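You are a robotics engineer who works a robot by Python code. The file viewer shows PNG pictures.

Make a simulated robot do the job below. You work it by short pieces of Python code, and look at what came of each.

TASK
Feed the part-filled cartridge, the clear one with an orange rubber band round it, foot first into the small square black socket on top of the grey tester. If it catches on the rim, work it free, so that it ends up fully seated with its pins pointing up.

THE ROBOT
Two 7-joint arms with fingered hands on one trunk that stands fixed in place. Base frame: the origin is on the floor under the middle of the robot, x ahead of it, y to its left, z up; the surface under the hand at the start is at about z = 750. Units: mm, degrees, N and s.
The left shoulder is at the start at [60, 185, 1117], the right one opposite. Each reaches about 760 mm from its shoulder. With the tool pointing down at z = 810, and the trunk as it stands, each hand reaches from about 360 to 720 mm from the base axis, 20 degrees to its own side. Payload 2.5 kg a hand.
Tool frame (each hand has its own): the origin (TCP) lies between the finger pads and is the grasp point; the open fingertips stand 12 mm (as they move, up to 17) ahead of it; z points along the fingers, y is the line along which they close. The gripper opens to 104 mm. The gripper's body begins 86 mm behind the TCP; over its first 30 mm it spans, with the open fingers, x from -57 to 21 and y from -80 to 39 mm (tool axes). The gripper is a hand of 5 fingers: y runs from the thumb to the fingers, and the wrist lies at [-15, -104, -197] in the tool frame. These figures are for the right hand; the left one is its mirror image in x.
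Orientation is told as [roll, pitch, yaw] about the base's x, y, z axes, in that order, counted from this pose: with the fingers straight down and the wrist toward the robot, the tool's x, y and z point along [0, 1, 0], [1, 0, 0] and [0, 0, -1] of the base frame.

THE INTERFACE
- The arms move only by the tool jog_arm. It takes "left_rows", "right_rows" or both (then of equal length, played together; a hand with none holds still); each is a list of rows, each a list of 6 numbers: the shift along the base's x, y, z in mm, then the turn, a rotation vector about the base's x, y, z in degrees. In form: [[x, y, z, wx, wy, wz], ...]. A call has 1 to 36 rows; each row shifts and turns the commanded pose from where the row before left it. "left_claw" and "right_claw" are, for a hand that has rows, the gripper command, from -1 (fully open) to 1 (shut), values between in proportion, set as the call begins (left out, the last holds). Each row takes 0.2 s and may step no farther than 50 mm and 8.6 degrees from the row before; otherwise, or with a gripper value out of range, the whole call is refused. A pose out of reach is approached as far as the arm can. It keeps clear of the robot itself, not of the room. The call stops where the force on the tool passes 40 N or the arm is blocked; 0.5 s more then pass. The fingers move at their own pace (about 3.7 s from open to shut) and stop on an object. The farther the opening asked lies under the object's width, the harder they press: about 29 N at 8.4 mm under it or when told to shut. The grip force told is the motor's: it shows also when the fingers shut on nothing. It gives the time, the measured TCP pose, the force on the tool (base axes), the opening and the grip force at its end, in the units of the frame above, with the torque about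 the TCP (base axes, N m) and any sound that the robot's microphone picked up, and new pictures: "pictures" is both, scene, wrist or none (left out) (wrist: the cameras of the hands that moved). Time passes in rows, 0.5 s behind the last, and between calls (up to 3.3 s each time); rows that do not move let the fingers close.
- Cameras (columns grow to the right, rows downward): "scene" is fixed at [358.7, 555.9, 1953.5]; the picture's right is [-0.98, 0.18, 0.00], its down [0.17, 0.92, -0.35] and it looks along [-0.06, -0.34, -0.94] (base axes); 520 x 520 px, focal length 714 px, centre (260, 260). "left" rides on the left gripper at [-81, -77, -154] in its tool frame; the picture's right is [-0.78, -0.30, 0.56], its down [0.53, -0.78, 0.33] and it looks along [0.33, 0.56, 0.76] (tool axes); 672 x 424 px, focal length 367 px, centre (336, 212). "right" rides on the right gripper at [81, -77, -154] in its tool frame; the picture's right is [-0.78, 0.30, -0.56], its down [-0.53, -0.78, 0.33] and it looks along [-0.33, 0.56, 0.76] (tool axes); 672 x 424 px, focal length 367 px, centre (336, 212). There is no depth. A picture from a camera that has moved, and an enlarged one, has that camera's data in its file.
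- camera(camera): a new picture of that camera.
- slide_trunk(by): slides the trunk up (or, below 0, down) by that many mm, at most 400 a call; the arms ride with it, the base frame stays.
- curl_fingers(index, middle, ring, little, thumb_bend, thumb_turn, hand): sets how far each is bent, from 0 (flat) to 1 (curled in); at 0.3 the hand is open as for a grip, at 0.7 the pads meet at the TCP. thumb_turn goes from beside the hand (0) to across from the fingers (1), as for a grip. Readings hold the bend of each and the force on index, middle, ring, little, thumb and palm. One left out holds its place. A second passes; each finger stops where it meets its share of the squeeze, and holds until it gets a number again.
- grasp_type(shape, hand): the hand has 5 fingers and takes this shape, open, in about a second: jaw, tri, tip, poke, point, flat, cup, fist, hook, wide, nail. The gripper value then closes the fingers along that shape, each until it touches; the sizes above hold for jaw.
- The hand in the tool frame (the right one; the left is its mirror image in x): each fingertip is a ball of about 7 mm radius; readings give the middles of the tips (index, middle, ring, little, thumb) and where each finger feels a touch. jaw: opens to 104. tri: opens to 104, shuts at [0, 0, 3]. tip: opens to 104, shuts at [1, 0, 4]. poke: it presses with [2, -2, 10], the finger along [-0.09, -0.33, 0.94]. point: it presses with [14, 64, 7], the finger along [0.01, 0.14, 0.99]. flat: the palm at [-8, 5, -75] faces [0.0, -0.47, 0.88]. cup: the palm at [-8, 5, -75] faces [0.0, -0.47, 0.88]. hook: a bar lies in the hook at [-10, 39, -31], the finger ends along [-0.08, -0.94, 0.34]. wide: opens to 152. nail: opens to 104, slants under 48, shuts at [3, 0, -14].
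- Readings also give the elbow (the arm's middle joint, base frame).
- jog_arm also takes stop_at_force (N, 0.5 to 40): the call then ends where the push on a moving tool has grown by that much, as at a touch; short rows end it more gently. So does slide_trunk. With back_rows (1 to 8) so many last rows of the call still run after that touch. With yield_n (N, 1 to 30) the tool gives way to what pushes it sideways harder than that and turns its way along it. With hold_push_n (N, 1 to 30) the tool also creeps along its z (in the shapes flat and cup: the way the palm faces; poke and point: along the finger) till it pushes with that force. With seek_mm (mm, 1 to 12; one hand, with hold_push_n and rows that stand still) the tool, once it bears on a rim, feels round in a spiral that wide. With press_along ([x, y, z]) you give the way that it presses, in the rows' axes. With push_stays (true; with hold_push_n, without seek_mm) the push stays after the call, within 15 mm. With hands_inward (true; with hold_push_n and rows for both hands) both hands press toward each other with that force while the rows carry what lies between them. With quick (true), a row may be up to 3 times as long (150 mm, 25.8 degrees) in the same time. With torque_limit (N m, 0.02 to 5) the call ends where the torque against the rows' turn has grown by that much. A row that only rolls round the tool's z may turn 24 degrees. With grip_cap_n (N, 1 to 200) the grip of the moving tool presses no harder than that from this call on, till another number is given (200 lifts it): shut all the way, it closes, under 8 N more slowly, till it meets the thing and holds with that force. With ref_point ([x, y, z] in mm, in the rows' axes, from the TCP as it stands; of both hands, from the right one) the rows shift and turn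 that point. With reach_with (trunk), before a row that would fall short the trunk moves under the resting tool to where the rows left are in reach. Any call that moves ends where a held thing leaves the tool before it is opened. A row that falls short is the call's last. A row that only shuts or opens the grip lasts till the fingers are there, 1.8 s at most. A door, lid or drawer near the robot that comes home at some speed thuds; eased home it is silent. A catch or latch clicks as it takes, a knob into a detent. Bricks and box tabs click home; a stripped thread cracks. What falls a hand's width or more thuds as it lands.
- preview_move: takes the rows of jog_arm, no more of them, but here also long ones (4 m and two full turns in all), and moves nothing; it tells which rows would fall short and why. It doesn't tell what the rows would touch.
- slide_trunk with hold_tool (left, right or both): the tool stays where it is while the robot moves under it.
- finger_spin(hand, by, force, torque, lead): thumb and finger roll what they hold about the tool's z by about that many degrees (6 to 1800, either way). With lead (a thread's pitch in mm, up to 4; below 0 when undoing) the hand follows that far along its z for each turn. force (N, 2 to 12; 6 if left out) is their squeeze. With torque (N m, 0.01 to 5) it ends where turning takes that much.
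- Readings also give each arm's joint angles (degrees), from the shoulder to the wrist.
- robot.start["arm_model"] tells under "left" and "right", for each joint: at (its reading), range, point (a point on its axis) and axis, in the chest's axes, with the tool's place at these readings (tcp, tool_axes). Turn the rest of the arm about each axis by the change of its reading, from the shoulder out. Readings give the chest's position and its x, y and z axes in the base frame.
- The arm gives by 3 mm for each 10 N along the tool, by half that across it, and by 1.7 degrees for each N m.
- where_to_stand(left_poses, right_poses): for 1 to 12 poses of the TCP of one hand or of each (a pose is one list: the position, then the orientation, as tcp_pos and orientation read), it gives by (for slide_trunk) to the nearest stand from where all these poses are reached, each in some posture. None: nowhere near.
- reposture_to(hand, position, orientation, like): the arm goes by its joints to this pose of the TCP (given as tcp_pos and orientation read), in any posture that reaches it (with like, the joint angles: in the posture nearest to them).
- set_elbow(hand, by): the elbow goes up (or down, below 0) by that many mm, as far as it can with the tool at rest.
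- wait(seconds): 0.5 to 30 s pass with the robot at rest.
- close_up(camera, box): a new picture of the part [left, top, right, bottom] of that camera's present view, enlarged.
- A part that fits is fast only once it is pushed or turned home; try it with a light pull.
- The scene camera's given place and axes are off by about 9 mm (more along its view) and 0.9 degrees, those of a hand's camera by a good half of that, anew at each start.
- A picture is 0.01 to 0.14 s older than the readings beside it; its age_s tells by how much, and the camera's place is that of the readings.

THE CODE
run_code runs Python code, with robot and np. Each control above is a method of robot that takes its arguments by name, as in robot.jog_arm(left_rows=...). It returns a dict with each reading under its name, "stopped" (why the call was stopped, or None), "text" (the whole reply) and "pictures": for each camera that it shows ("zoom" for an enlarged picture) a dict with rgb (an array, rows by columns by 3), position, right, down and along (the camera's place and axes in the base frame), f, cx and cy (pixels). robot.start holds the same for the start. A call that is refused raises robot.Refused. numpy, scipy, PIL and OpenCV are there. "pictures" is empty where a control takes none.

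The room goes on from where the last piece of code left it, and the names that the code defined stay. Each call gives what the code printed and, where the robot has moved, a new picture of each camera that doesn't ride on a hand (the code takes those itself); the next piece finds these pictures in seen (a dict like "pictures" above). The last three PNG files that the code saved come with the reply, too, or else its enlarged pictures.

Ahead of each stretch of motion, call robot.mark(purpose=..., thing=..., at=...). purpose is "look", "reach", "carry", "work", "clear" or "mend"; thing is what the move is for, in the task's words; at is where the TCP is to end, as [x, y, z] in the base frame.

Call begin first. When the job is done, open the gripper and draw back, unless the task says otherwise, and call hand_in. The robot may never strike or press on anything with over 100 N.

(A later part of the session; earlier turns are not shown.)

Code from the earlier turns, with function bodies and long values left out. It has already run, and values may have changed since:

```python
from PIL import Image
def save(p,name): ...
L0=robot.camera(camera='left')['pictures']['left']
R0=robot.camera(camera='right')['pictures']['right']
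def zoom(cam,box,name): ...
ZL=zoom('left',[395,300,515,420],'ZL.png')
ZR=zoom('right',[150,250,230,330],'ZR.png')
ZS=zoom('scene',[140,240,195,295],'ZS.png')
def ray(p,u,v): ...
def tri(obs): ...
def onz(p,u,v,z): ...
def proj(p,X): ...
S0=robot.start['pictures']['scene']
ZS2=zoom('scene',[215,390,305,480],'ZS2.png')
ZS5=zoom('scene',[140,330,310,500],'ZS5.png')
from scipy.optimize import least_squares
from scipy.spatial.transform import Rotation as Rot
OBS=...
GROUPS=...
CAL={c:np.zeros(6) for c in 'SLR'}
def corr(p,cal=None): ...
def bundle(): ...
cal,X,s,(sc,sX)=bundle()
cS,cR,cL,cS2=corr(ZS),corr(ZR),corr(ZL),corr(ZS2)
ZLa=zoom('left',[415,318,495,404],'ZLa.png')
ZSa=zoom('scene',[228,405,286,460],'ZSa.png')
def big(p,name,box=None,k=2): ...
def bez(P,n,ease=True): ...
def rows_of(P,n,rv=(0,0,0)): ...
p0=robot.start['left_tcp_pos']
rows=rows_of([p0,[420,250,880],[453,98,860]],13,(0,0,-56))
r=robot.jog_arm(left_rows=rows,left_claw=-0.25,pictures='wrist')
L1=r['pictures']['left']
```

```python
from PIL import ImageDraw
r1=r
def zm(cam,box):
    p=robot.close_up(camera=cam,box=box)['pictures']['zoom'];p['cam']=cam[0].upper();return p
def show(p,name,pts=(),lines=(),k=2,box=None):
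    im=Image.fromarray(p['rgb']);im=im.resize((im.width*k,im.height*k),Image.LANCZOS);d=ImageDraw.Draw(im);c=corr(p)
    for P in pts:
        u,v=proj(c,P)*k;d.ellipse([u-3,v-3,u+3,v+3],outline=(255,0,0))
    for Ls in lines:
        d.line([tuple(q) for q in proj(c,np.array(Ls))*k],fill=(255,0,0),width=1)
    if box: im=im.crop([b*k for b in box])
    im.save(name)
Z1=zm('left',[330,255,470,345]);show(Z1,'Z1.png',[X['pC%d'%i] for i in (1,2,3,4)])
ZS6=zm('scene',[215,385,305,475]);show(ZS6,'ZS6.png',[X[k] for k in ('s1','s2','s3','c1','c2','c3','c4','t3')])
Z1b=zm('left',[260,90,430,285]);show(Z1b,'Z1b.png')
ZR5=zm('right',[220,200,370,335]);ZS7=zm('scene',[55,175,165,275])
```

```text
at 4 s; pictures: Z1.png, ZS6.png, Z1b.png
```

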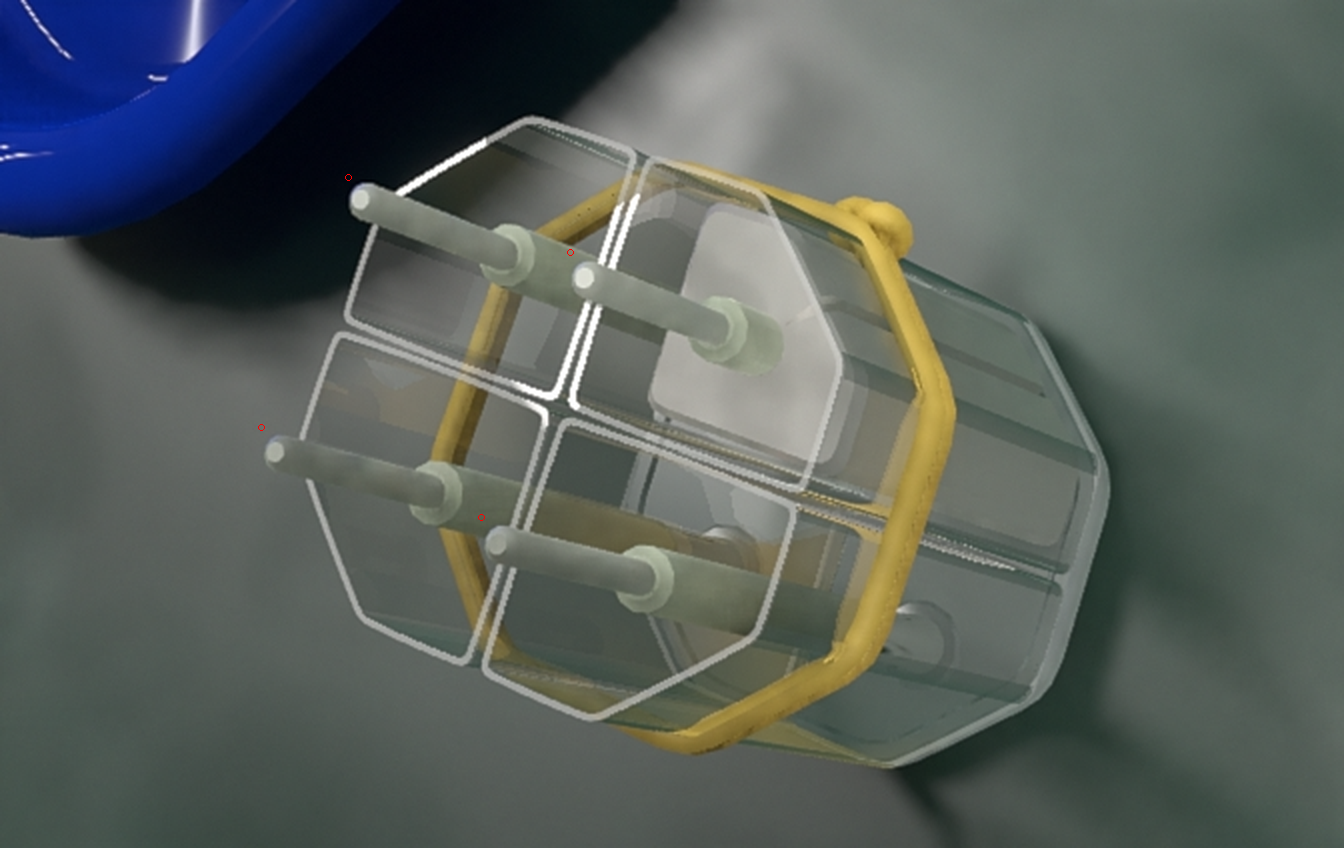

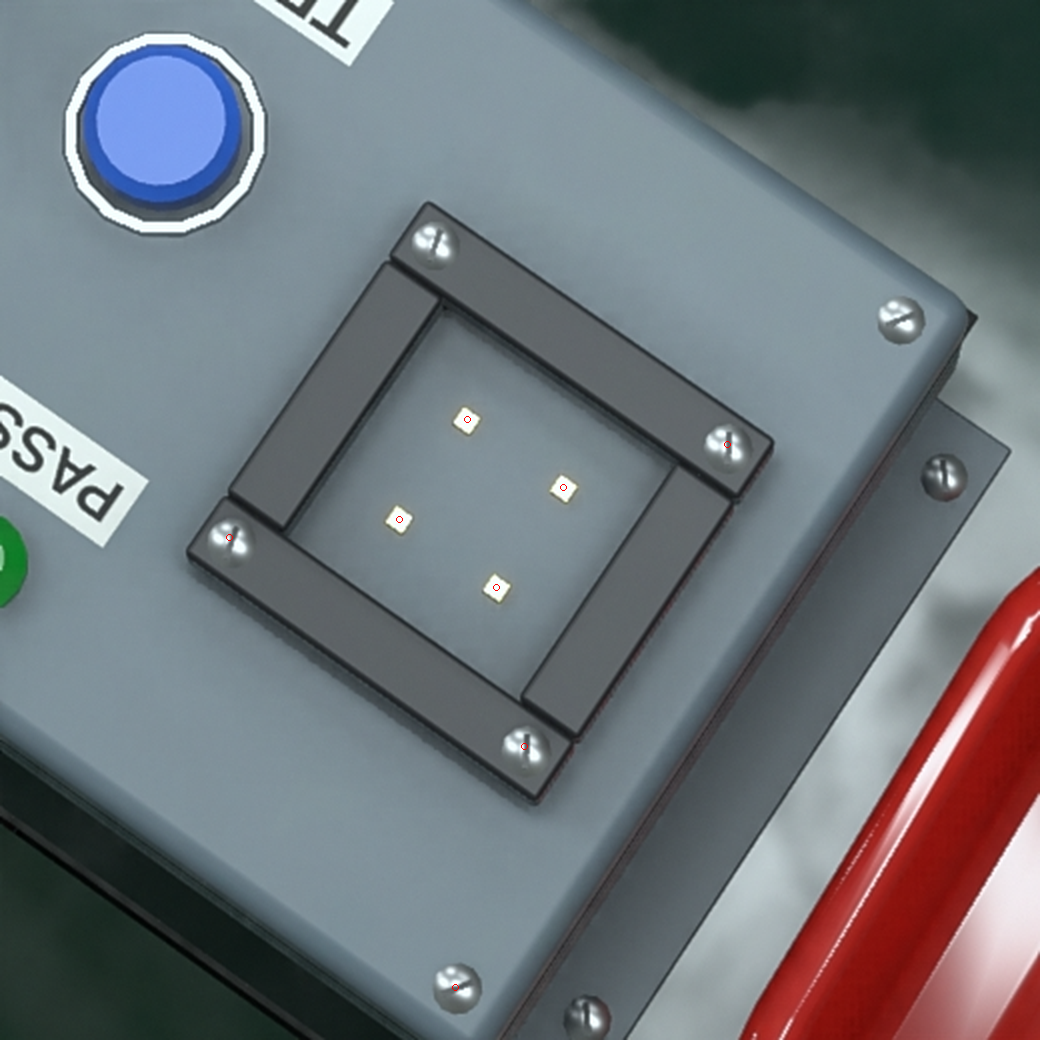

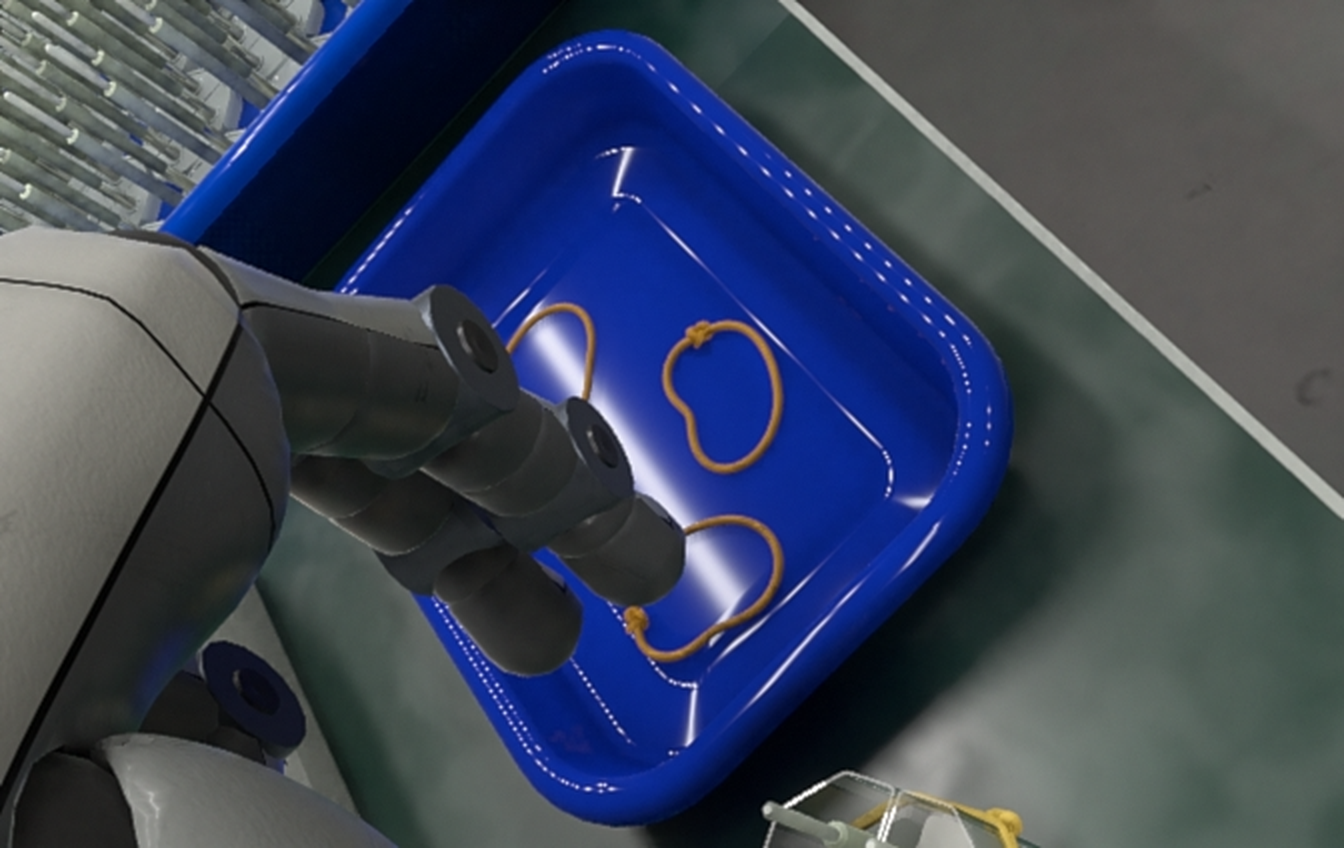

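```python
for k,(u,v) in zip(('pC1','pC2','pC3','pC4'),[(586,278),(363,202),(277,454),(499,546)]): OBS[k].append((Z1,u/2,v/2))
OBS['s4']=[(ZL,446,154),(ZS6,435/2,245/2)];GROUPS[3].append('s4')
cal,X,s,(sc,sX)=bundle();CAL.update(cal)
print(cal,sc,np.sqrt(np.mean(s.fun**2)),np.abs(s.fun).max())
for n in X:
    if n[:2]=='pC' or n[0] in 'stf' or (n[0]=='c' and n[1]!='b'): print(n,X[n],sX[n])
B0=np.array([[0,1,0],[1,0,0],[0,0,-1.]]).T
def pose(r,h='left'):
    return np.array(r[h+'_tcp_pos']),Rot.from_euler('xyz',r[h+'_orientation'],degrees=True).as_matrix()@B0
t,R=pose(r1)
tips=[t+R@np.array(f) for f in r1['left_fingertips']]
c=corr(Z1b);ang=np.linspace(0,2*np.pi,40)
show(Z1b,'Z1b.png',tips[:2],[[T+7*(c['right']*np.cos(a)+c['down']*np.sin(a)) for a in ang] for T in tips[:2]],box=(180,200,400,380),k=4)
Cc=np.mean([X['pC%d'%i] for i in (1,2,3,4)],0);print(Cc)
c1=corr(Z1);cS=corr(ZS);cR=corr(ZR)
print('top',tri([(c1,280,205),(cS,232,207),(cR,370,192)]))
print('band',tri([(c1,690/2,742/2),(cS,274,333),(cR,236,183)]))
print('base',tri([(c1,893/2,768/2),(cS,307,392),(cR,197,222)]),tri([(c1,1046/2,697/2),(cS,360,346),(cR,203,286)]),tri([(c1,1110/2,482/2),(cS,364,268),(cR,274,338)]))
```

```text
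{'S': array([-0.23, -2.83, -1.29,  0.24, -0.61,  0.15]), 'L': array([-1.82, -2.26,  5.61, -0.4 ,  0.13,  0.03]), 'R': array([-1.75,  1.76, -4.66,  0.15, -0.19,  0.37])} {'S': array([3.6 , 3.75, 5.33, 0.18, 0.18, 0.19]), 'L': array([1.5 , 1.32, 1.94, 0.19, 0.16, 0.16]), 'R': array([1.6 , 1.47, 1.95, 0.18, 0.18, 0.18])} 0.44708351497702864 1.8684818784081891
f1 [514.89 201.72 756.59] [2.48 1.29 3.51]
f2 [560.7  247.88 756.6 ] [2.78 1.42 3.52]
t1 [423.72 251.61 796.8 ] [1.93 1.01 3.36]
t2 [500.2  328.31 796.79] [2.46 1.38 3.36]
t3 [363.8  464.11 796.8 ] [1.82 1.7  3.37]
s1 [383.69 401.21 807.22] [1.82 1.4  3.37]
s2 [349.04 435.83 807.18] [1.69 1.53 3.37]
s3 [314.53 401.28 807.21] [1.48 1.29 3.37]
c1 [360.44 401.86 797.71] [1.71 1.37 3.43]
c2 [348.98 413.27 797.71] [1.67 1.41 3.43]
c3 [337.41 401.62 797.7 ] [1.6  1.33 3.43]
c4 [348.87 390.19 797.71] [1.63 1.29 3.43]
pC1 [445.12  90.82 825.49] [2.   1.3  3.04]
pC2 [461.15  87.78 825.5 ] [2.12 1.35 3.03]
pC3 [464.35 103.77 825.51] [2.13 1.28 3.03]
pC4 [448.29 106.92 825.5 ] [2.01 1.23 3.03]
s4 [349.01 367.11 807.17] [1.59 1.18 3.37]
[454.73  97.32 825.5 ]
top (array([454.67,  97.43, 807.47]), [0.1742240475360186, 0.020901764937183407, 0.17316879362495352])
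band (array([451.4 , 116.02, 788.16]), [0.1453799223188906, 0.6684014720052577, 0.7153501110751904])
base (array([450.07, 115.74, 754.16]), [0.4342488425597837, 0.14634332224663718, 0.5301488299245571]) (array([439.29, 108.76, 754.98]), [0.258441073785197, 0.24910111745875047, 0.3048530956505549]) (array([436.59,  92.65, 753.61]), [0.18118239418558807, 0.45955096748871077, 0.3025095754553771])
at 4 s; pictures: Z1b.png
```

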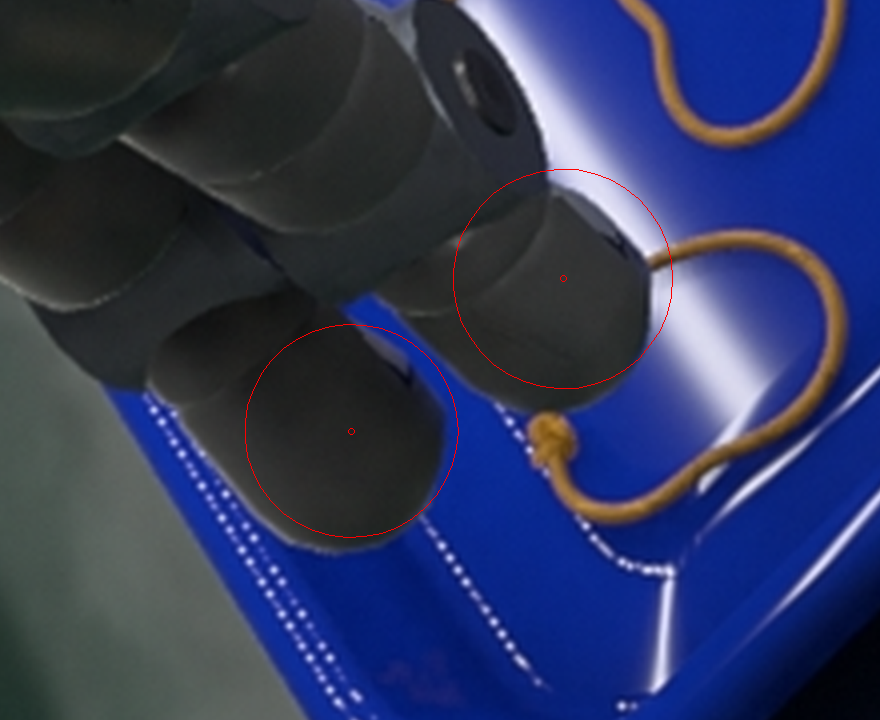

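```python
FIX=[(Z1b,tips[0],(315,275.75),3.0),(Z1b,tips[1],(263.75,311.25),3.0)]
def bundle():
    names=list(OBS);X0=np.array([tri([(corr(p),u,v) for p,u,v in OBS[n]])[0] for n in names])
    def un(x): return {c:x[6*i:6*i+6] for i,c in enumerate('SLR')},dict(zip(names,x[18:].reshape(-1,3)))
    def res(x):
        cal,X=un(x);r=[];cache={}
        for n in names:
            for p,u,v in OBS[n]:
                if id(p) not in cache: cache[id(p)]=corr(p,cal)
                r+=list((proj(cache[id(p)],X[n])-[u,v])/1.0)
        for p,P,uv,sg in FIX: r+=list((proj(corr(p,cal),P)-uv)/sg)
        for g in GROUPS:
            zs=np.array([X[n][2] for n in g]);r+=list((zs-zs.mean())/0.15)
        r+=list(cal['S']/[5,5,8,.52,.52,.52])+list(cal['L']/[3,3,4,.3,.3,.3])+list(cal['R']/[3,3,4,.3,.3,.3])
        return np.array(r)
    s=least_squares(res,np.r_[CAL['S'],CAL['L'],CAL['R'],X0.ravel()])
    cal,X=un(s.x);C=np.linalg.inv(s.jac.T@s.jac);sd=np.sqrt(np.diag(C))
    return cal,X,s,un(sd)
cal,X,s,(sc,sX)=bundle();CAL.update(cal)
print(cal,np.sqrt(np.mean(s.fun**2)),np.abs(s.fun).max())
P4=np.array([X['pC%d'%i] for i in (1,2,3,4)]);Cc=P4.mean(0)
def yaw4(P):
    d=P[:,:2]-P[:,:2].mean(0);return np.degrees(np.angle(-np.sum((d[:,0]+1j*d[:,1])**4)))/4
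print(Cc,yaw4(P4),R.T@(Cc-t))
S4=np.array([X['s%d'%i] for i in (1,2,3,4)]);print(S4.mean(0),yaw4(S4),X['f1'],X['c1'])
```

```text
{'S': array([-1.25, -2.89, -0.71,  0.25, -0.57,  0.31]), 'L': array([-1.06, -3.07,  6.51, -0.36,  0.22,  0.2 ]), 'R': array([-1.73,  2.24, -3.71,  0.01, -0.1 ,  0.46])} 0.44114579653455743 1.6264103825503748
[454.66  96.04 824.23] -11.264884574945981 [ 0.66  2.7  36.66]
[349.85 400.64 806.02] 44.778447017896156 [515.22 200.3  755.02] [361.23 401.1  796.52]
at 4 s; pictures: none, as the robot has not moved
```

```python
t,R=pose(r)
rows=rows_of([t,[454.7,96.1,845],[454.7,96.1,799.5]],6)
r=robot.jog_arm(left_rows=rows,left_claw=-0.05)
def brief(r):
    print(r['stopped'],{k[5:]:r[k] for k in r if k.startswith('left_') and k not in('left_joint angles','left_elbow','left_shape')},[l for l in r['text'].split('\n') if not l.startswith(('left_','right_','chest','trunk'))])
brief(r)
if r['stopped'] is None and max(r['left_finger forces'])<1 and np.linalg.norm(r['left_force'])<2:
    r=robot.jog_arm(left_rows=[[0]*6],left_claw=1,grip_cap_n=12,pictures='wrist')
    brief(r)
    L2=r['pictures']['left'];L2['cam']='L';save(L2,'L2.png')
    Z2=zm('left',[260,215,440,335]);show(Z2,'Z2.png',P4)
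```

```text
None {'tcp_pos': [454.6, 96.9, 797.4], 'orientation': [-0.1, 0.2, -56.0], 'force': [-0.3, -0.2, -0.1], 'torque': [0.01, -0.01, -0.01], 'grip_width': 53.8, 'grip_force': 0.0, 'bend': [0.49, 0.49, 0.95, 0.96, 0.5, 1.0], 'finger forces': [0.0, 0.0, 0.0, 0.0, 0.0, 0.0], 'fingertips': [[-8.8, 34.0, 3.5], [9.4, 34.0, 3.8], [24.5, -7.3, -55.3], [36.4, -8.2, -61.5], [1.0, -34.9, 2.4]]} ['time: 5.8', "left joints allow a turn about the tool's z of: [120.0, -60.0]"]
None {'tcp_pos': [454.4, 96.6, 797.6], 'orientation': [0.0, 0.2, -56.0], 'force': [-0.7, 0.1, -0.2], 'mean force': [-0.01, -0.03, -0.03], 'torque': [-0.01, -0.01, -0.01], 'grip_width': 31.9, 'grip_force': 9.4, 'bend': [0.59, 0.59, 0.99, 1.0, 0.57, 1.0], 'finger forces': [4.4, 3.8, 0.0, 0.0, 8.5, 0.0], 'fingertips': [[-8.9, 20.5, 4.1], [8.8, 22.1, 3.0], [25.2, -6.2, -61.4], [36.0, -7.1, -67.4], [0.3, -24.8, 3.2]], 'touch': [[-6.0, 17.3, 4.2], [7.8, 17.8, 2.6], None, None, [-0.4, -18.6, 3.0]]} ['time: 7.7', "left joints allow a turn about the tool's z of: [120.0, -60.0]"]
at 8 s; pictures: scene, L2.png, Z2.png
```

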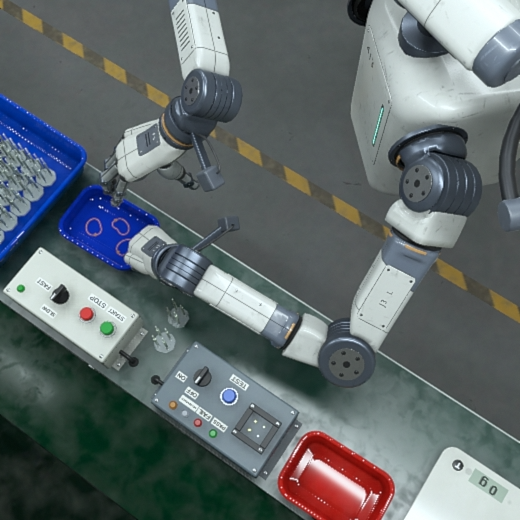

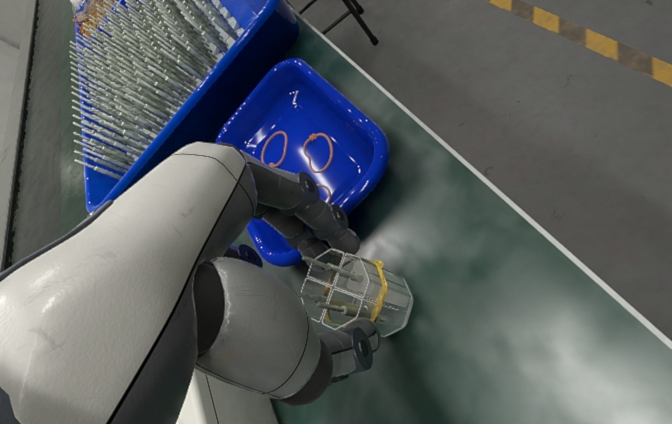

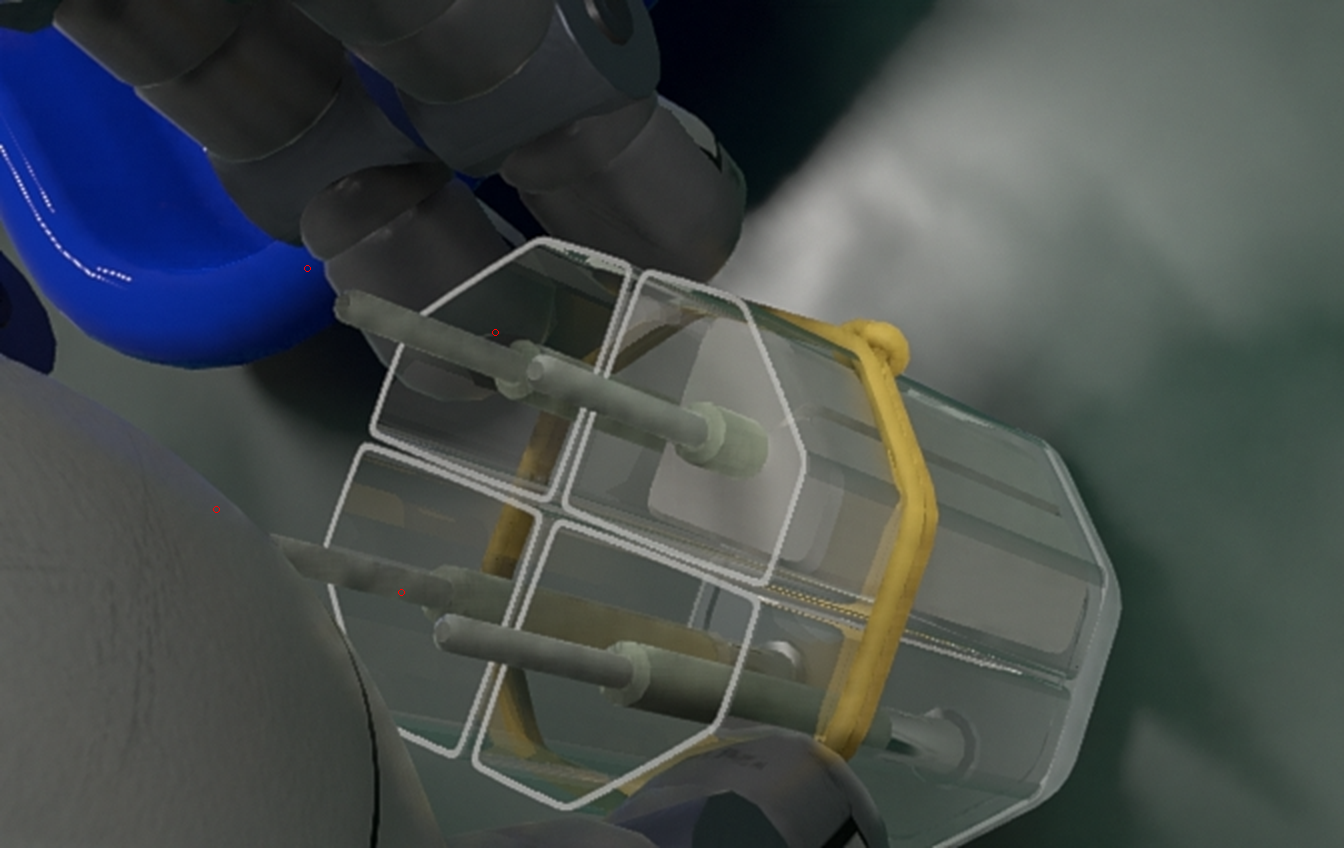

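```python
r2=r
c1=corr(Z1);cS=corr(ZS);cR=corr(ZR)
Rc=Rot.from_euler('z',yaw4(P4),degrees=True).as_matrix()
feat={'top':[(c1,280,205),(cS,232,207),(cR,370,192)],
'k1':[(c1,530/2,120/2),(cS,189,118),(cR,479,213)],
'k2':[(c1,362/2,617/2),(cS,182,294),(cR,328,91)],
'k3':[(c1,592/2,718/2),(cS,274,295),(cR,257,167)],
'k4':[(c1,756/2,637/2),(cS,324,250),(cR,262,241)],
'k5':[(c1,841/2,362/2),(cS,329,165),(cR,342,302)],
'k6':[(c1,762/2,193/2),(cS,284,119),(cR,414,293)],
'b3':[(c1,893/2,768/2),(cS,307,392),(cR,197,222)],'b4':[(c1,1046/2,697/2),(cS,360,346),(cR,203,286)],'b5':[(c1,1110/2,482/2),(cS,364,268),(cR,274,338)]}
M={}
for k,o in feat.items():
    x,e=tri(o);M[k]=Rc.T@(x-Cc);print(k,M[k],np.array(e))
for i in range(4): M['p%d'%(i+1)]=Rc.T@(P4[i]-Cc)
def pnp(p,ob,x0,k=2):
    c=corr(p)
    def res(x): 
        Rm=Rot.from_euler('xyz',x[3:],degrees=True).as_matrix()
        return np.concatenate([proj(c,x[:3]+Rm@M[n])-np.array(uv)/k for n,uv in ob.items()])
    s=least_squares(res,x0);return s.x,Rot.from_euler('xyz',s.x[3:],degrees=True).as_matrix(),s.fun
ob2={'p1':(538,371),'p2':(345,305),'p4':(444,633),'top':(553,510),'k1':(541,241),'k3':(567,807),'k4':(718,727),'k5':(803,462),'k6':(743,301),'b4':(1062,788),'b5':(1121,597)}
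x2,Rm2,f=pnp(Z2,ob2,np.r_[Cc,0,0,-11]);print(x2,f,Rm2[:,2],x2[:3]+Rm2@[0,0,-72.5])
ob1={'p1':(586,278),'p2':(363,202),'p3':(277,454),'p4':(499,546),**{k:(o[0][1]*2,o[0][2]*2) for k,o in feat.items()}}
print(pnp(Z1,ob1,np.r_[Cc,0,0,-11])[::2])
```

```text
top [ -0.07   0.09 -18.08] [0.15 0.02 0.16]
k1 [  8.82 -17.18 -18.15] [0.13 0.09 0.2 ]
k2 [  8.24  17.17 -16.98] [0.26 0.44 0.29]
k3 [ -8.67  17.2  -17.89] [0.18 0.09 0.27]
k4 [-17.49   8.57 -17.52] [0.05 0.14 0.09]
k5 [-17.07  -8.6  -18.86] [0.35 0.12 0.25]
k6 [ -8.65 -17.2  -18.41] [0.19 0.18 0.34]
b3 [ -8.15  17.2  -71.41] [0.36 0.19 0.52]
b4 [-17.39   8.26 -70.61] [0.17 0.2  0.26]
b5 [-16.93  -8.1  -72.05] [0.09 0.41 0.32]
[452.45  97.85 822.3    0.17  -0.07 -10.76] [-0.57 -0.43  0.03  0.2   0.21 -0.45  0.7   1.45 -0.15  0.1  -0.59  0.26
 -1.11 -1.63  2.35  0.6  -0.62  0.7  -1.41  2.02  1.16 -2.82] [-0. -0.  1.] [452.58  98.04 749.8 ]
(array([454.57,  95.97, 824.4 ,  -0.07,  -0.15, -11.27]), array([ 0.5 , -0.39, -0.06, -0.66, -0.25, -0.76,  0.11, -0.81,  0.26,
        0.31, -0.48,  0.01,  0.15,  1.3 , -0.84,  0.45, -0.29, -0.98,
        0.71,  1.97, -0.08,  0.66,  1.43,  0.11, -0.93, -0.25, -0.21,
       -0.95]))
at 8 s; pictures: none, as the robot has not moved
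```

```python
t,R=pose(r2)
goal=np.array([351.0,400.8,866.0])
pts,ts=bez([t,t+[0,0,110],[430,110,945],[360,330,915],goal+[0,0,55],goal],18)
w=np.clip((ts-0.08)/0.82,0,1);w=0.4*w+0.6*(3*w**2-2*w**3)
rows=np.c_[np.diff(pts,axis=0),np.outer(np.diff(w),[0,0,55.7])]
print(np.c_[pts[1:],rows[:,5],np.linalg.norm(rows[:,:3],axis=1)])
pv=robot.preview_move(left_rows=rows.tolist())['text'];print(pv)
if pv.startswith('every row'):
    robot.mark(purpose='carry',thing='part-filled cartridge',at=goal.tolist())
    r=robot.jog_arm(left_rows=rows.tolist(),pictures='wrist');brief(r);r3=r
    L3=r['pictures']['left'];L3['cam']='L';save(L3,'L3.png')
    Z3=zm('left',[280,225,480,360]);show(Z3,'Z3.png',[X[k] for k in ('s1','s2','s3','s4','c1','c2','c3','c4')])
```

```text
[[454.14  96.8  814.58   0.    16.98]
 [453.05  97.98 833.78   0.    19.27]
 [450.62 101.36 853.47   1.33  20.12]
 [446.42 108.51 872.06   2.45  20.36]
 [440.13 120.95 888.28   3.44  21.38]
 [431.74 139.71 901.28   4.4   24.32]
 [421.48 164.99 910.66   5.21  28.84]
 [409.94 195.94 916.44   5.8   33.54]
 [397.89 230.76 918.96   6.09  36.93]
 [386.2  266.95 918.73   6.06  38.02]
 [375.69 301.76 916.3    5.7   36.45]
 [366.97 332.74 912.12   5.05  32.45]
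 [360.34 358.1  906.5    4.18  26.81]
 [355.8  377.01 899.65   3.19  20.62]
 [353.05 389.61 891.75   2.17  15.12]
 [351.65 396.82 883.11   0.61  11.34]
 [351.11 400.04 874.26   0.     9.44]
 [351.   400.8  866.     0.     8.3 ]]
every row is in reach
left fingertips at the last pose, as now bent (base frame): [[373.0, 391.0, 863.0], [374.0, 409.0, 864.0], [345.0, 426.0, 928.0], [345.0, 437.0, 934.0], [327.0, 401.0, 864.0]]
stopped in row 10 (left hand): the held thing left the tool; the commanded pose is now the measured one {'tcp_pos': [390.1, 256.6, 919.0], 'orientation': [-0.2, 0.0, -22.8], 'force': [-0.6, 0.6, -0.2], 'torque': [-0.02, 0.0, -0.01], 'grip_width': 9.4, 'grip_force': 0.1, 'bend': [0.66, 0.66, 0.95, 0.96, 0.66, 1.0], 'finger forces': [0.0, 0.0, 0.0, 0.0, 0.0, 0.0], 'fingertips': [[-9.3, 11.5, 4.1], [8.8, 12.9, 4.2], [24.8, -7.8, -56.2], [36.0, -8.9, -63.0], [-0.2, -12.9, 3.0]]} ['time: 10.5', "left joints allow a turn about the tool's z of: [190.0, -60.0]", 'heard: thud', 'stopped in row 10 (left hand): the held thing left the tool; the commanded pose is now the measured one']
at 11 s; pictures: scene, L3.png, Z3.png
```

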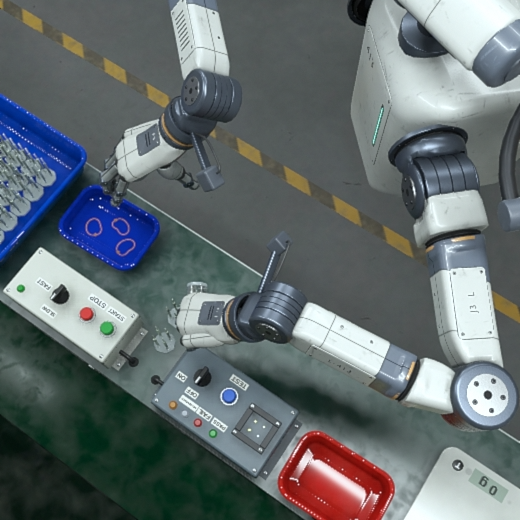

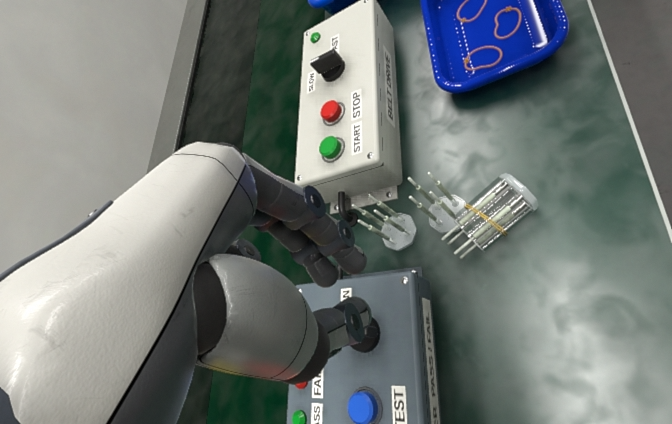

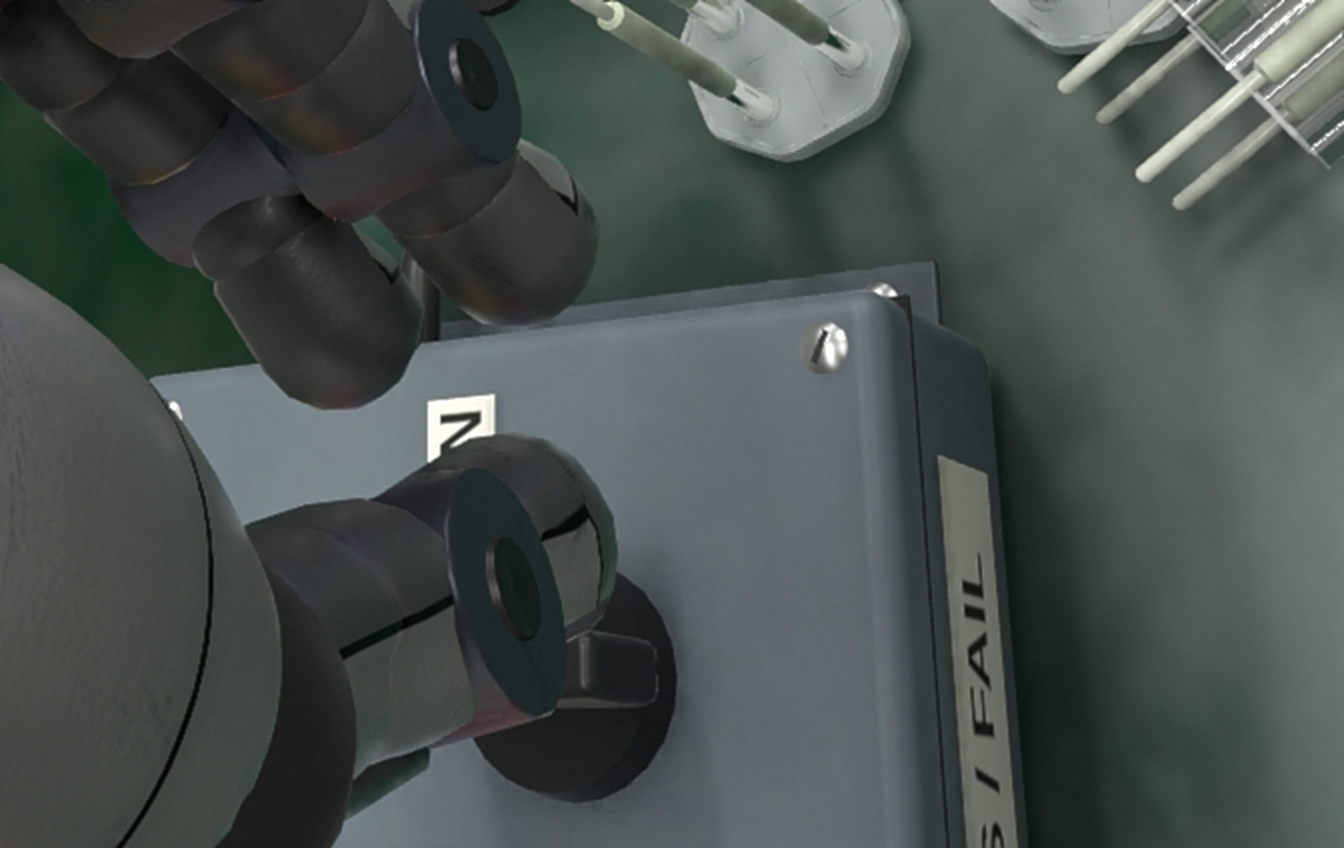

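```python
Z4=zm('left',[395,160,555,265]);show(Z4,'Z4.png',[X[k] for k in OBS if k[:2] in('pA','pB')])
ZS8=zm('scene',[145,265,235,355]);show(ZS8,'ZS8.png',[X[k] for k in OBS if k[:2] in('pA','pB')])
ZR8=zm('right',[0,170,240,350]);show(ZR8,'ZR8.png',[X[k] for k in OBS if k[:2] in('pA','pB')])
print(r3['text'])
```

```text
time: 10.5
left_tcp_pos: [390.1, 256.6, 919.0]
left_orientation: [-0.2, 0.0, -22.8]
left_force: [-0.6, 0.6, -0.2]
left_torque: [-0.02, 0.0, -0.01]
left_grip_width: 9.4
left_grip_force: 0.1
left_shape: tri
left_bend: [0.66, 0.66, 0.95, 0.96, 0.66, 1.0]
left_finger forces: [0.0, 0.0, 0.0, 0.0, 0.0, 0.0]
left_fingertips: [[-9.3, 11.5, 4.1], [8.8, 12.9, 4.2], [24.8, -7.8, -56.2], [36.0, -8.9, -63.0], [-0.2, -12.9, 3.0]]
left_joint angles: [4.1, 83.2, -0.7, 127.2, 76.8, -61.0, 16.6]
left_elbow: [84.0, 451.6, 1088.5]
right_tcp_pos: [438.9, 61.6, 1004.7]
right_orientation: [-0.1, 0.0, -0.2]
right_force: [-0.1, 0.0, 0.0]
right_torque: [-0.01, -0.01, 0.01]
right_grip_width: 103.8
right_grip_force: 0.0
right_shape: jaw
right_bend: [0.3, 0.3, 0.3, 0.3, 0.3, 0.97]
right_finger forces: [0.1, 0.0, 0.0, 0.0, 0.0, 0.0]
right_fingertips: [[5.8, 57.7, 3.1], [-10.9, 58.6, 3.9], [-27.6, 59.0, 0.6], [-43.4, 56.4, -19.8], [0.1, -59.1, 2.2]]
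right_joint angles: [106.3, 10.5, -89.4, 101.0, -110.5, 90.8, -89.7]
right_elbow: [318.2, -213.7, 1191.0]
left joints allow a turn about the tool's z of: [190.0, -60.0]
trunk travel left (down, up): [-513.0, 427.0]
chest position: [-0.1, -0.7, 1119.1]
chest axes: [[1.0, 0.0, -0.0002], [0.0, 1.0, 0.0], [0.0002, 0.0, 1.0]]
heard: thud
stopped in row 10 (left hand): the held thing left the tool; the commanded pose is now the measured one
at 11 s; pictures: Z4.png, ZS8.png, ZR8.png
```

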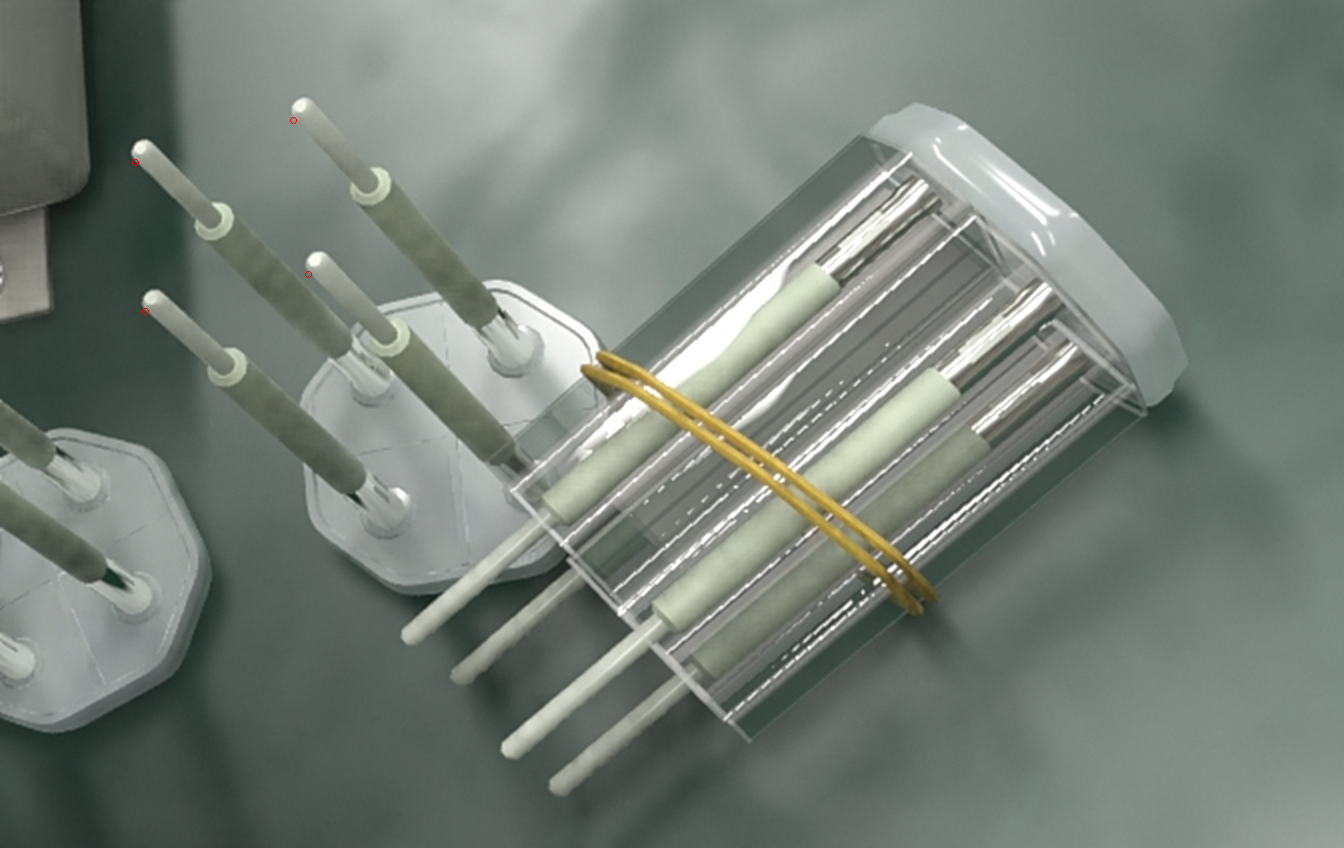

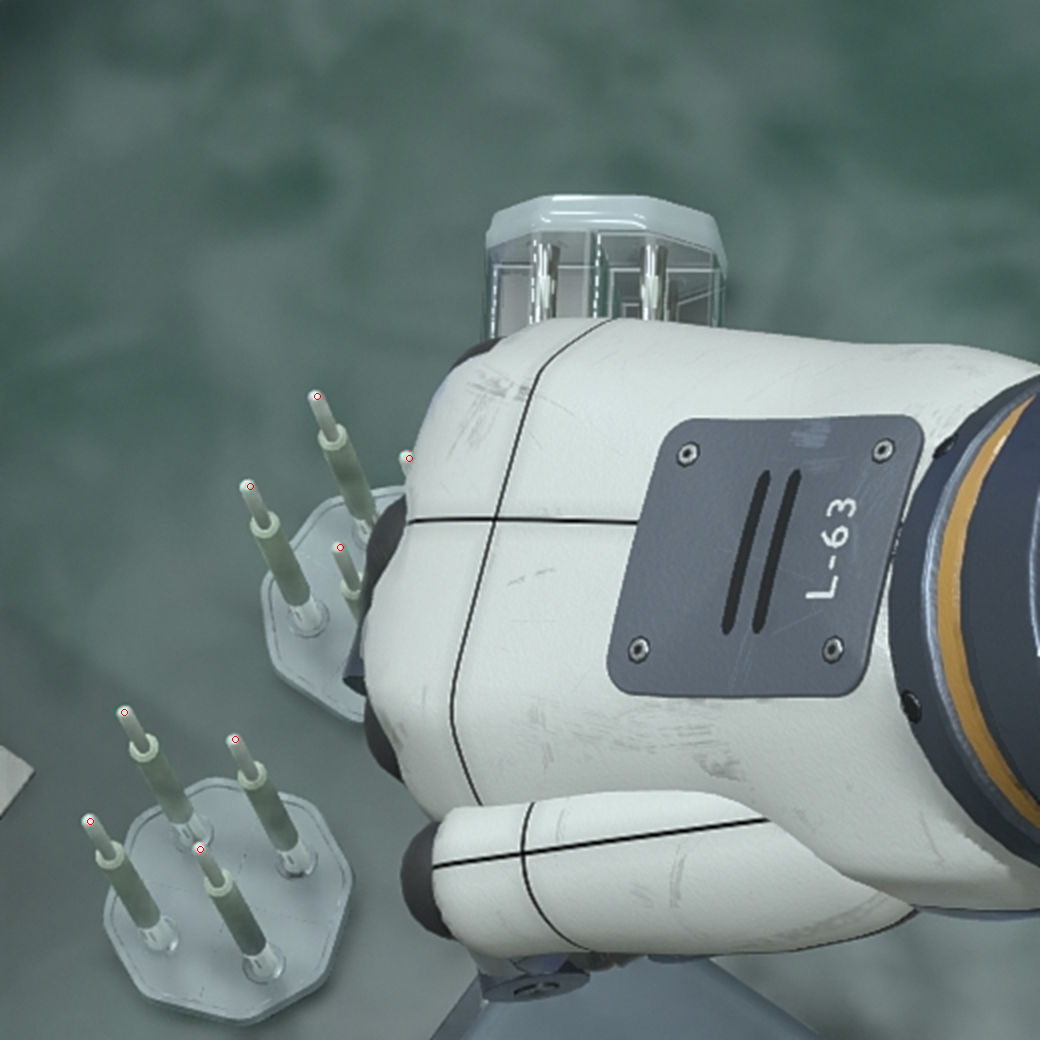

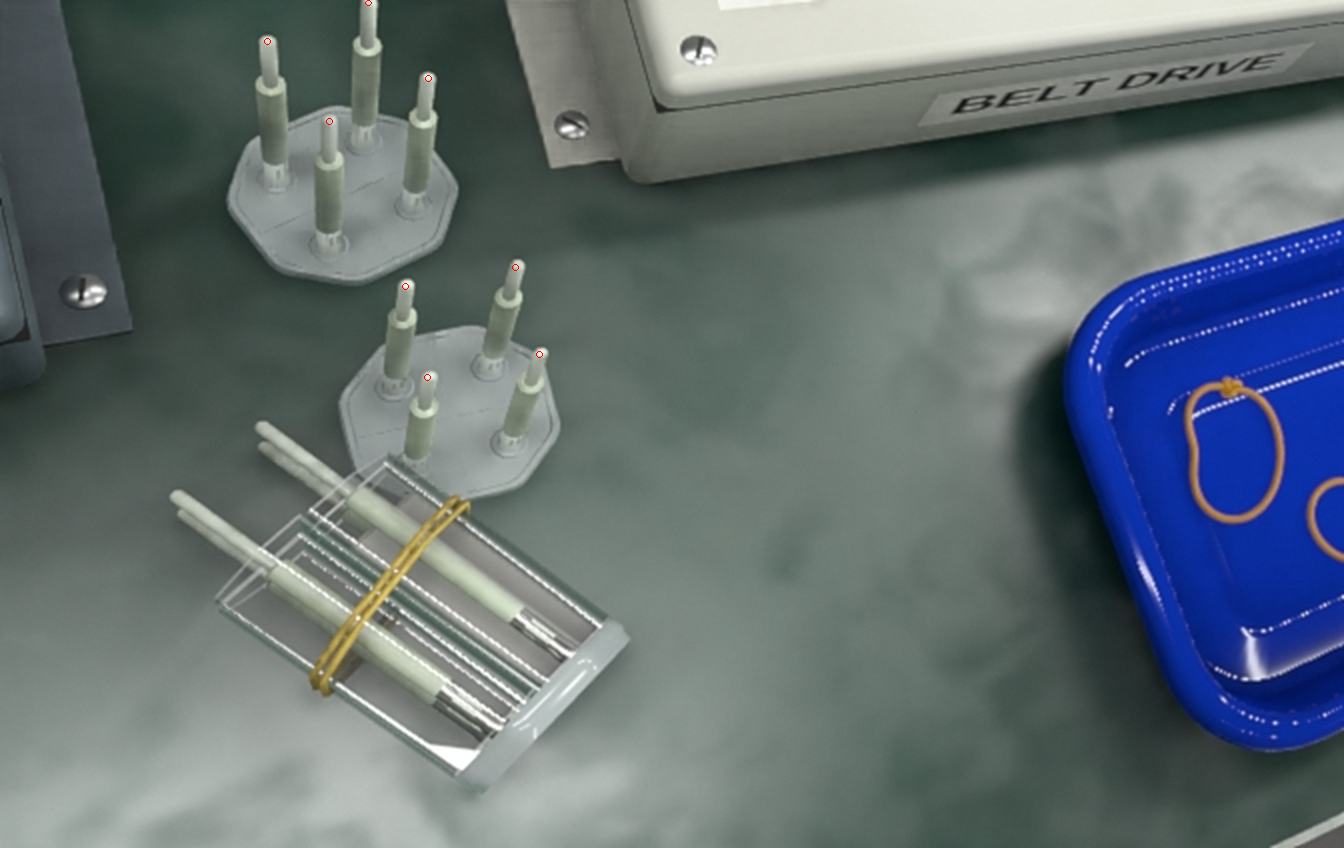

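```python
def localfix(p,ob,k=2,sig=(1,1,1,.1,.1,.1)):
    c=corr(p)
    def mk(e):
        q=dict(c);Rr=Rot.from_rotvec(np.radians(e[3:])).as_matrix()
        q['position']=c['position']+e[:3]
        for a in('right','down','along'): q[a]=Rr@c[a]
        return q
    s=least_squares(lambda e:np.r_[np.concatenate([proj(mk(e),X[n])-np.array(uv)/k for n,uv in ob.items()]),e/np.array(sig)],np.zeros(6))
    print('fix',s.x,np.abs(s.fun).max());return mk(s.x)
c4=localfix(Z4,{'pB1':(302,108),'pB2':(142,150),'pB3':(153,300),'pB4':(317,262)})
c8=localfix(ZR8,{'pB1':(540,354),'pB2':(517,266),'pB3':(406,286),'pB4':(429,377),'pA3':(268,42),'pA1':(429,78),'cb1':(698,50),'f1':(572,125)})
tp=[]
for a,b in [((409,637),(261,427)),((458,677),(262,446)),((509,749),(176,496)),((558,787),(183,514))]:
    x,e=tri([(c4,a[0]/2,a[1]/2),(c8,b[0]/2,b[1]/2)]);print(x,e);tp.append(x)
tp=np.array(tp)
for nm,a,b in [('collar',(551,511),(352,494)),('collar',(661,618),(274,569)),('sleeve end',(825,275),(517,615)),('sleeve end',(945,380),(442,691)),('topcorner',(750,741),(228,613)),('topcorner2',(727,720),(216,600)),('topc',(511,490),(387,456)),('band',(590,362),(462,502)),('band',(925,605),(320,688))]:
    print(nm,tri([(c4,a[0]/2,a[1]/2),(c8,b[0]/2,b[1]/2)]))
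for k in OBS:
    if k[:2] in('pA','pB'): print(k,X[k])
print(X['t1'],X['t2'],X['t3'],X['cb1'])
```

```text
fix [ 0.1   1.07 -0.33  0.05  0.01  0.02] 1.0662777385751467
fix [-0.25 -0.01  0.17  0.01 -0.02 -0.01] 0.7342333139838857
[428.   205.25 778.27] [0.038422515194786094, 0.03842251519471174]
[427.85 205.38 762.88] [0.20983138353542233, 0.20983138353529532]
[411.95 208.39 778.92] [0.07250227696891041, 0.07250227696895707]
[412.1  208.38 761.99] [0.16987401408114608, 0.16987401408111347]
collar (array([423.97, 186.44, 779.55]), [0.10626188310103764, 0.1062618831008864])
collar (array([407.65, 188.99, 780.2 ]), [0.13786040224194387, 0.1378604022418895])
sleeve end (array([417.2 , 151.73, 778.87]), [0.043709867141652016, 0.043709867141642315])
sleeve end (array([400.64, 154.93, 780.18]), [0.22381066561710064, 0.2238106656171524])
topcorner (array([400.68, 192.77, 758.99]), [0.09494690231819732, 0.09494690231806176])
topcorner2 (array([400.07, 193.6 , 771.14]), [0.7420086680313319, 0.7420086680312911])
topc (array([434.13, 186.47, 768.78]), [0.6873907518434901, 0.6873907518434851])
band (array([431.14, 171.14, 778.33]), [0.2220881447860559, 0.22208814478605785])
band (array([394.76, 172.28, 762.81]), [0.4354883433181501, 0.4354883433182884])
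pB1 [449.12 171.75 824.21]
pB2 [460.49 183.26 824.2 ]
pB3 [449.08 194.72 824.19]
pB4 [437.45 183.32 824.26]
pA1 [482.62 213.07 824.21]
pA2 [489.42 227.92 824.23]
pA3 [474.76 234.84 824.21]
pA4 [467.74 219.93 824.21]
[424.09 250.55 795.55] [500.82 327.06 795.55] [364.79 463.4  795.56] [519.39 183.2  811.18]
at 11 s; pictures: none, as the robot has not moved
```

```python
cS0=corr(S0);cL3=corr(L3);cR0=corr(R0);cL0=corr(L0)
print('edge',onz(cL3,591,0,752),onz(cL3,671,240,752),onz(cR0,115,423,752),onz(cR0,370,303,752))
print('tester',onz(corr(Z3),988/2,350/2,753),onz(corr(Z3),1058/2,846/2,753),onz(corr(Z3),938/2,262/2,754),onz(corr(ZS5),168,35,794),onz(corr(ZS5),485,252,794))
print('red tray',[onz(cS0,*q,790) for q in [(312,432),(278,480),(395,485)]])
print('scale',[onz(cS0,*q,790) for q in [(447,448),(405,519),(519,488)]])
def Rt(psi,a):
    # tool y level at heading psi; a>0: hand leans to its little-finger side
    y=np.array([np.cos(np.radians(psi)),np.sin(np.radians(psi)),0]);xh=np.array([-y[1],y[0],0]);a=np.radians(a)
    z=-np.sin(a)*xh-np.cos(a)*np.array([0,0,1.]);return np.stack([np.cross(y,z),y,z],1)
def eul(Rm): return Rot.from_matrix(Rm@B0.T).as_euler('xyz',degrees=True)
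def step(a,b): return list(np.r_[b[0]-a[0],Rot.from_matrix(b[1]@a[1].T).as_rotvec(degrees=True)])
def dirv(d): return np.array([np.cos(np.radians(d)),np.sin(np.radians(d)),0])
foot=tp.mean(0)-72.5*dirv(78.5);foot[2]=770;print(foot)
R1=Rt(-11.5,-30);G1=(foot+19*dirv(78.5)-3.5*R1[:,2],R1)
foot2=np.array([378,152,770.]);R1b=Rt(18.5,-30);G1b=(foot2+19*dirv(108.5)-3.5*R1b[:,2],R1b)
R2=Rt(18.5,20);G2=(foot2+38*dirv(108.5)+[0,0,4.5],R2)
R3=Rt(-45,-70);G3=(np.array([347,397.5,833.]),R3)
up=lambda g,h:(g[0]+[0,0,h],g[1])
seq=[pose(r),up(G1,60),G1,G1b,up(G1b,45),up(G2,45),G2,up(G2,60),up(G3,40),G3]
print(robot.preview_move(left_rows=[step(a,b) for a,b in zip(seq[:-1],seq[1:])])['text'])
for g in (G1,G1b,G2,G3): print(g[0],eul(g[1]),g[0]+g[1]@[15,-104,-197],g[0]+g[1]@[-81,-77,-154])
print(robot.where_to_stand(left_poses=[list(np.r_[g[0],eul(g[1])]) for g in (G1,G1b,G2,G3)])['text'])
```

```text
edge [471.68 -49.59 752.  ] [312.18 113.37 752.  ] [335.35  92.18 752.  ] [ 556.41 -130.21  752.  ]
tester [423.73 239.7  753.  ] [374.49 283.3  753.  ] [437.45 234.55 754.  ] [425.13 241.38 794.  ] [278.95 387.97 794.  ]
red tray [array([263.82, 421.76, 790.  ]), array([331.27, 483.85, 790.  ]), array([153.86, 524.58, 790.  ])]
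scale [array([ 59.26, 485.37, 790.  ]), array([151.2 , 575.65, 790.  ]), array([-33.63, 564.13, 790.  ])]
[405.52 135.8  770.  ]
left hand would fall short: row 8 (row 8: joint 4 at its end (1 is at the shoulder); short by 170.0 mm and 85.0 degrees; another posture of the arm reaches the last pose; with reach_with the robot looks for a place from which the rows are in reach)
left fingertips at the last pose, as now bent (base frame): [[354.0, 393.0, 824.0], [360.0, 395.0, 841.0], [310.0, 373.0, 876.0], [309.0, 373.0, 889.0], [340.0, 409.0, 833.0]]
[408.96 152.71 773.03] [ 30.    0.  -11.5] [290.    89.65 951.14] [304.17  23.86 865.9 ]
[372.53 168.36 773.03] [30.   0.  18.5] [301.03  54.27 951.14] [346.2    4.38 865.9 ]
[365.94 188.04 774.5 ] [-20.    0.   18.5] [241.46 232.3  954.49] [300.36 141.37 946.92]
[347.  397.5 833. ] [ 70.   0. -45.] [146.19 343.77 914.47] [170.64 330.03 809.56]
by: 0.0
at 11 s; pictures: scene
```

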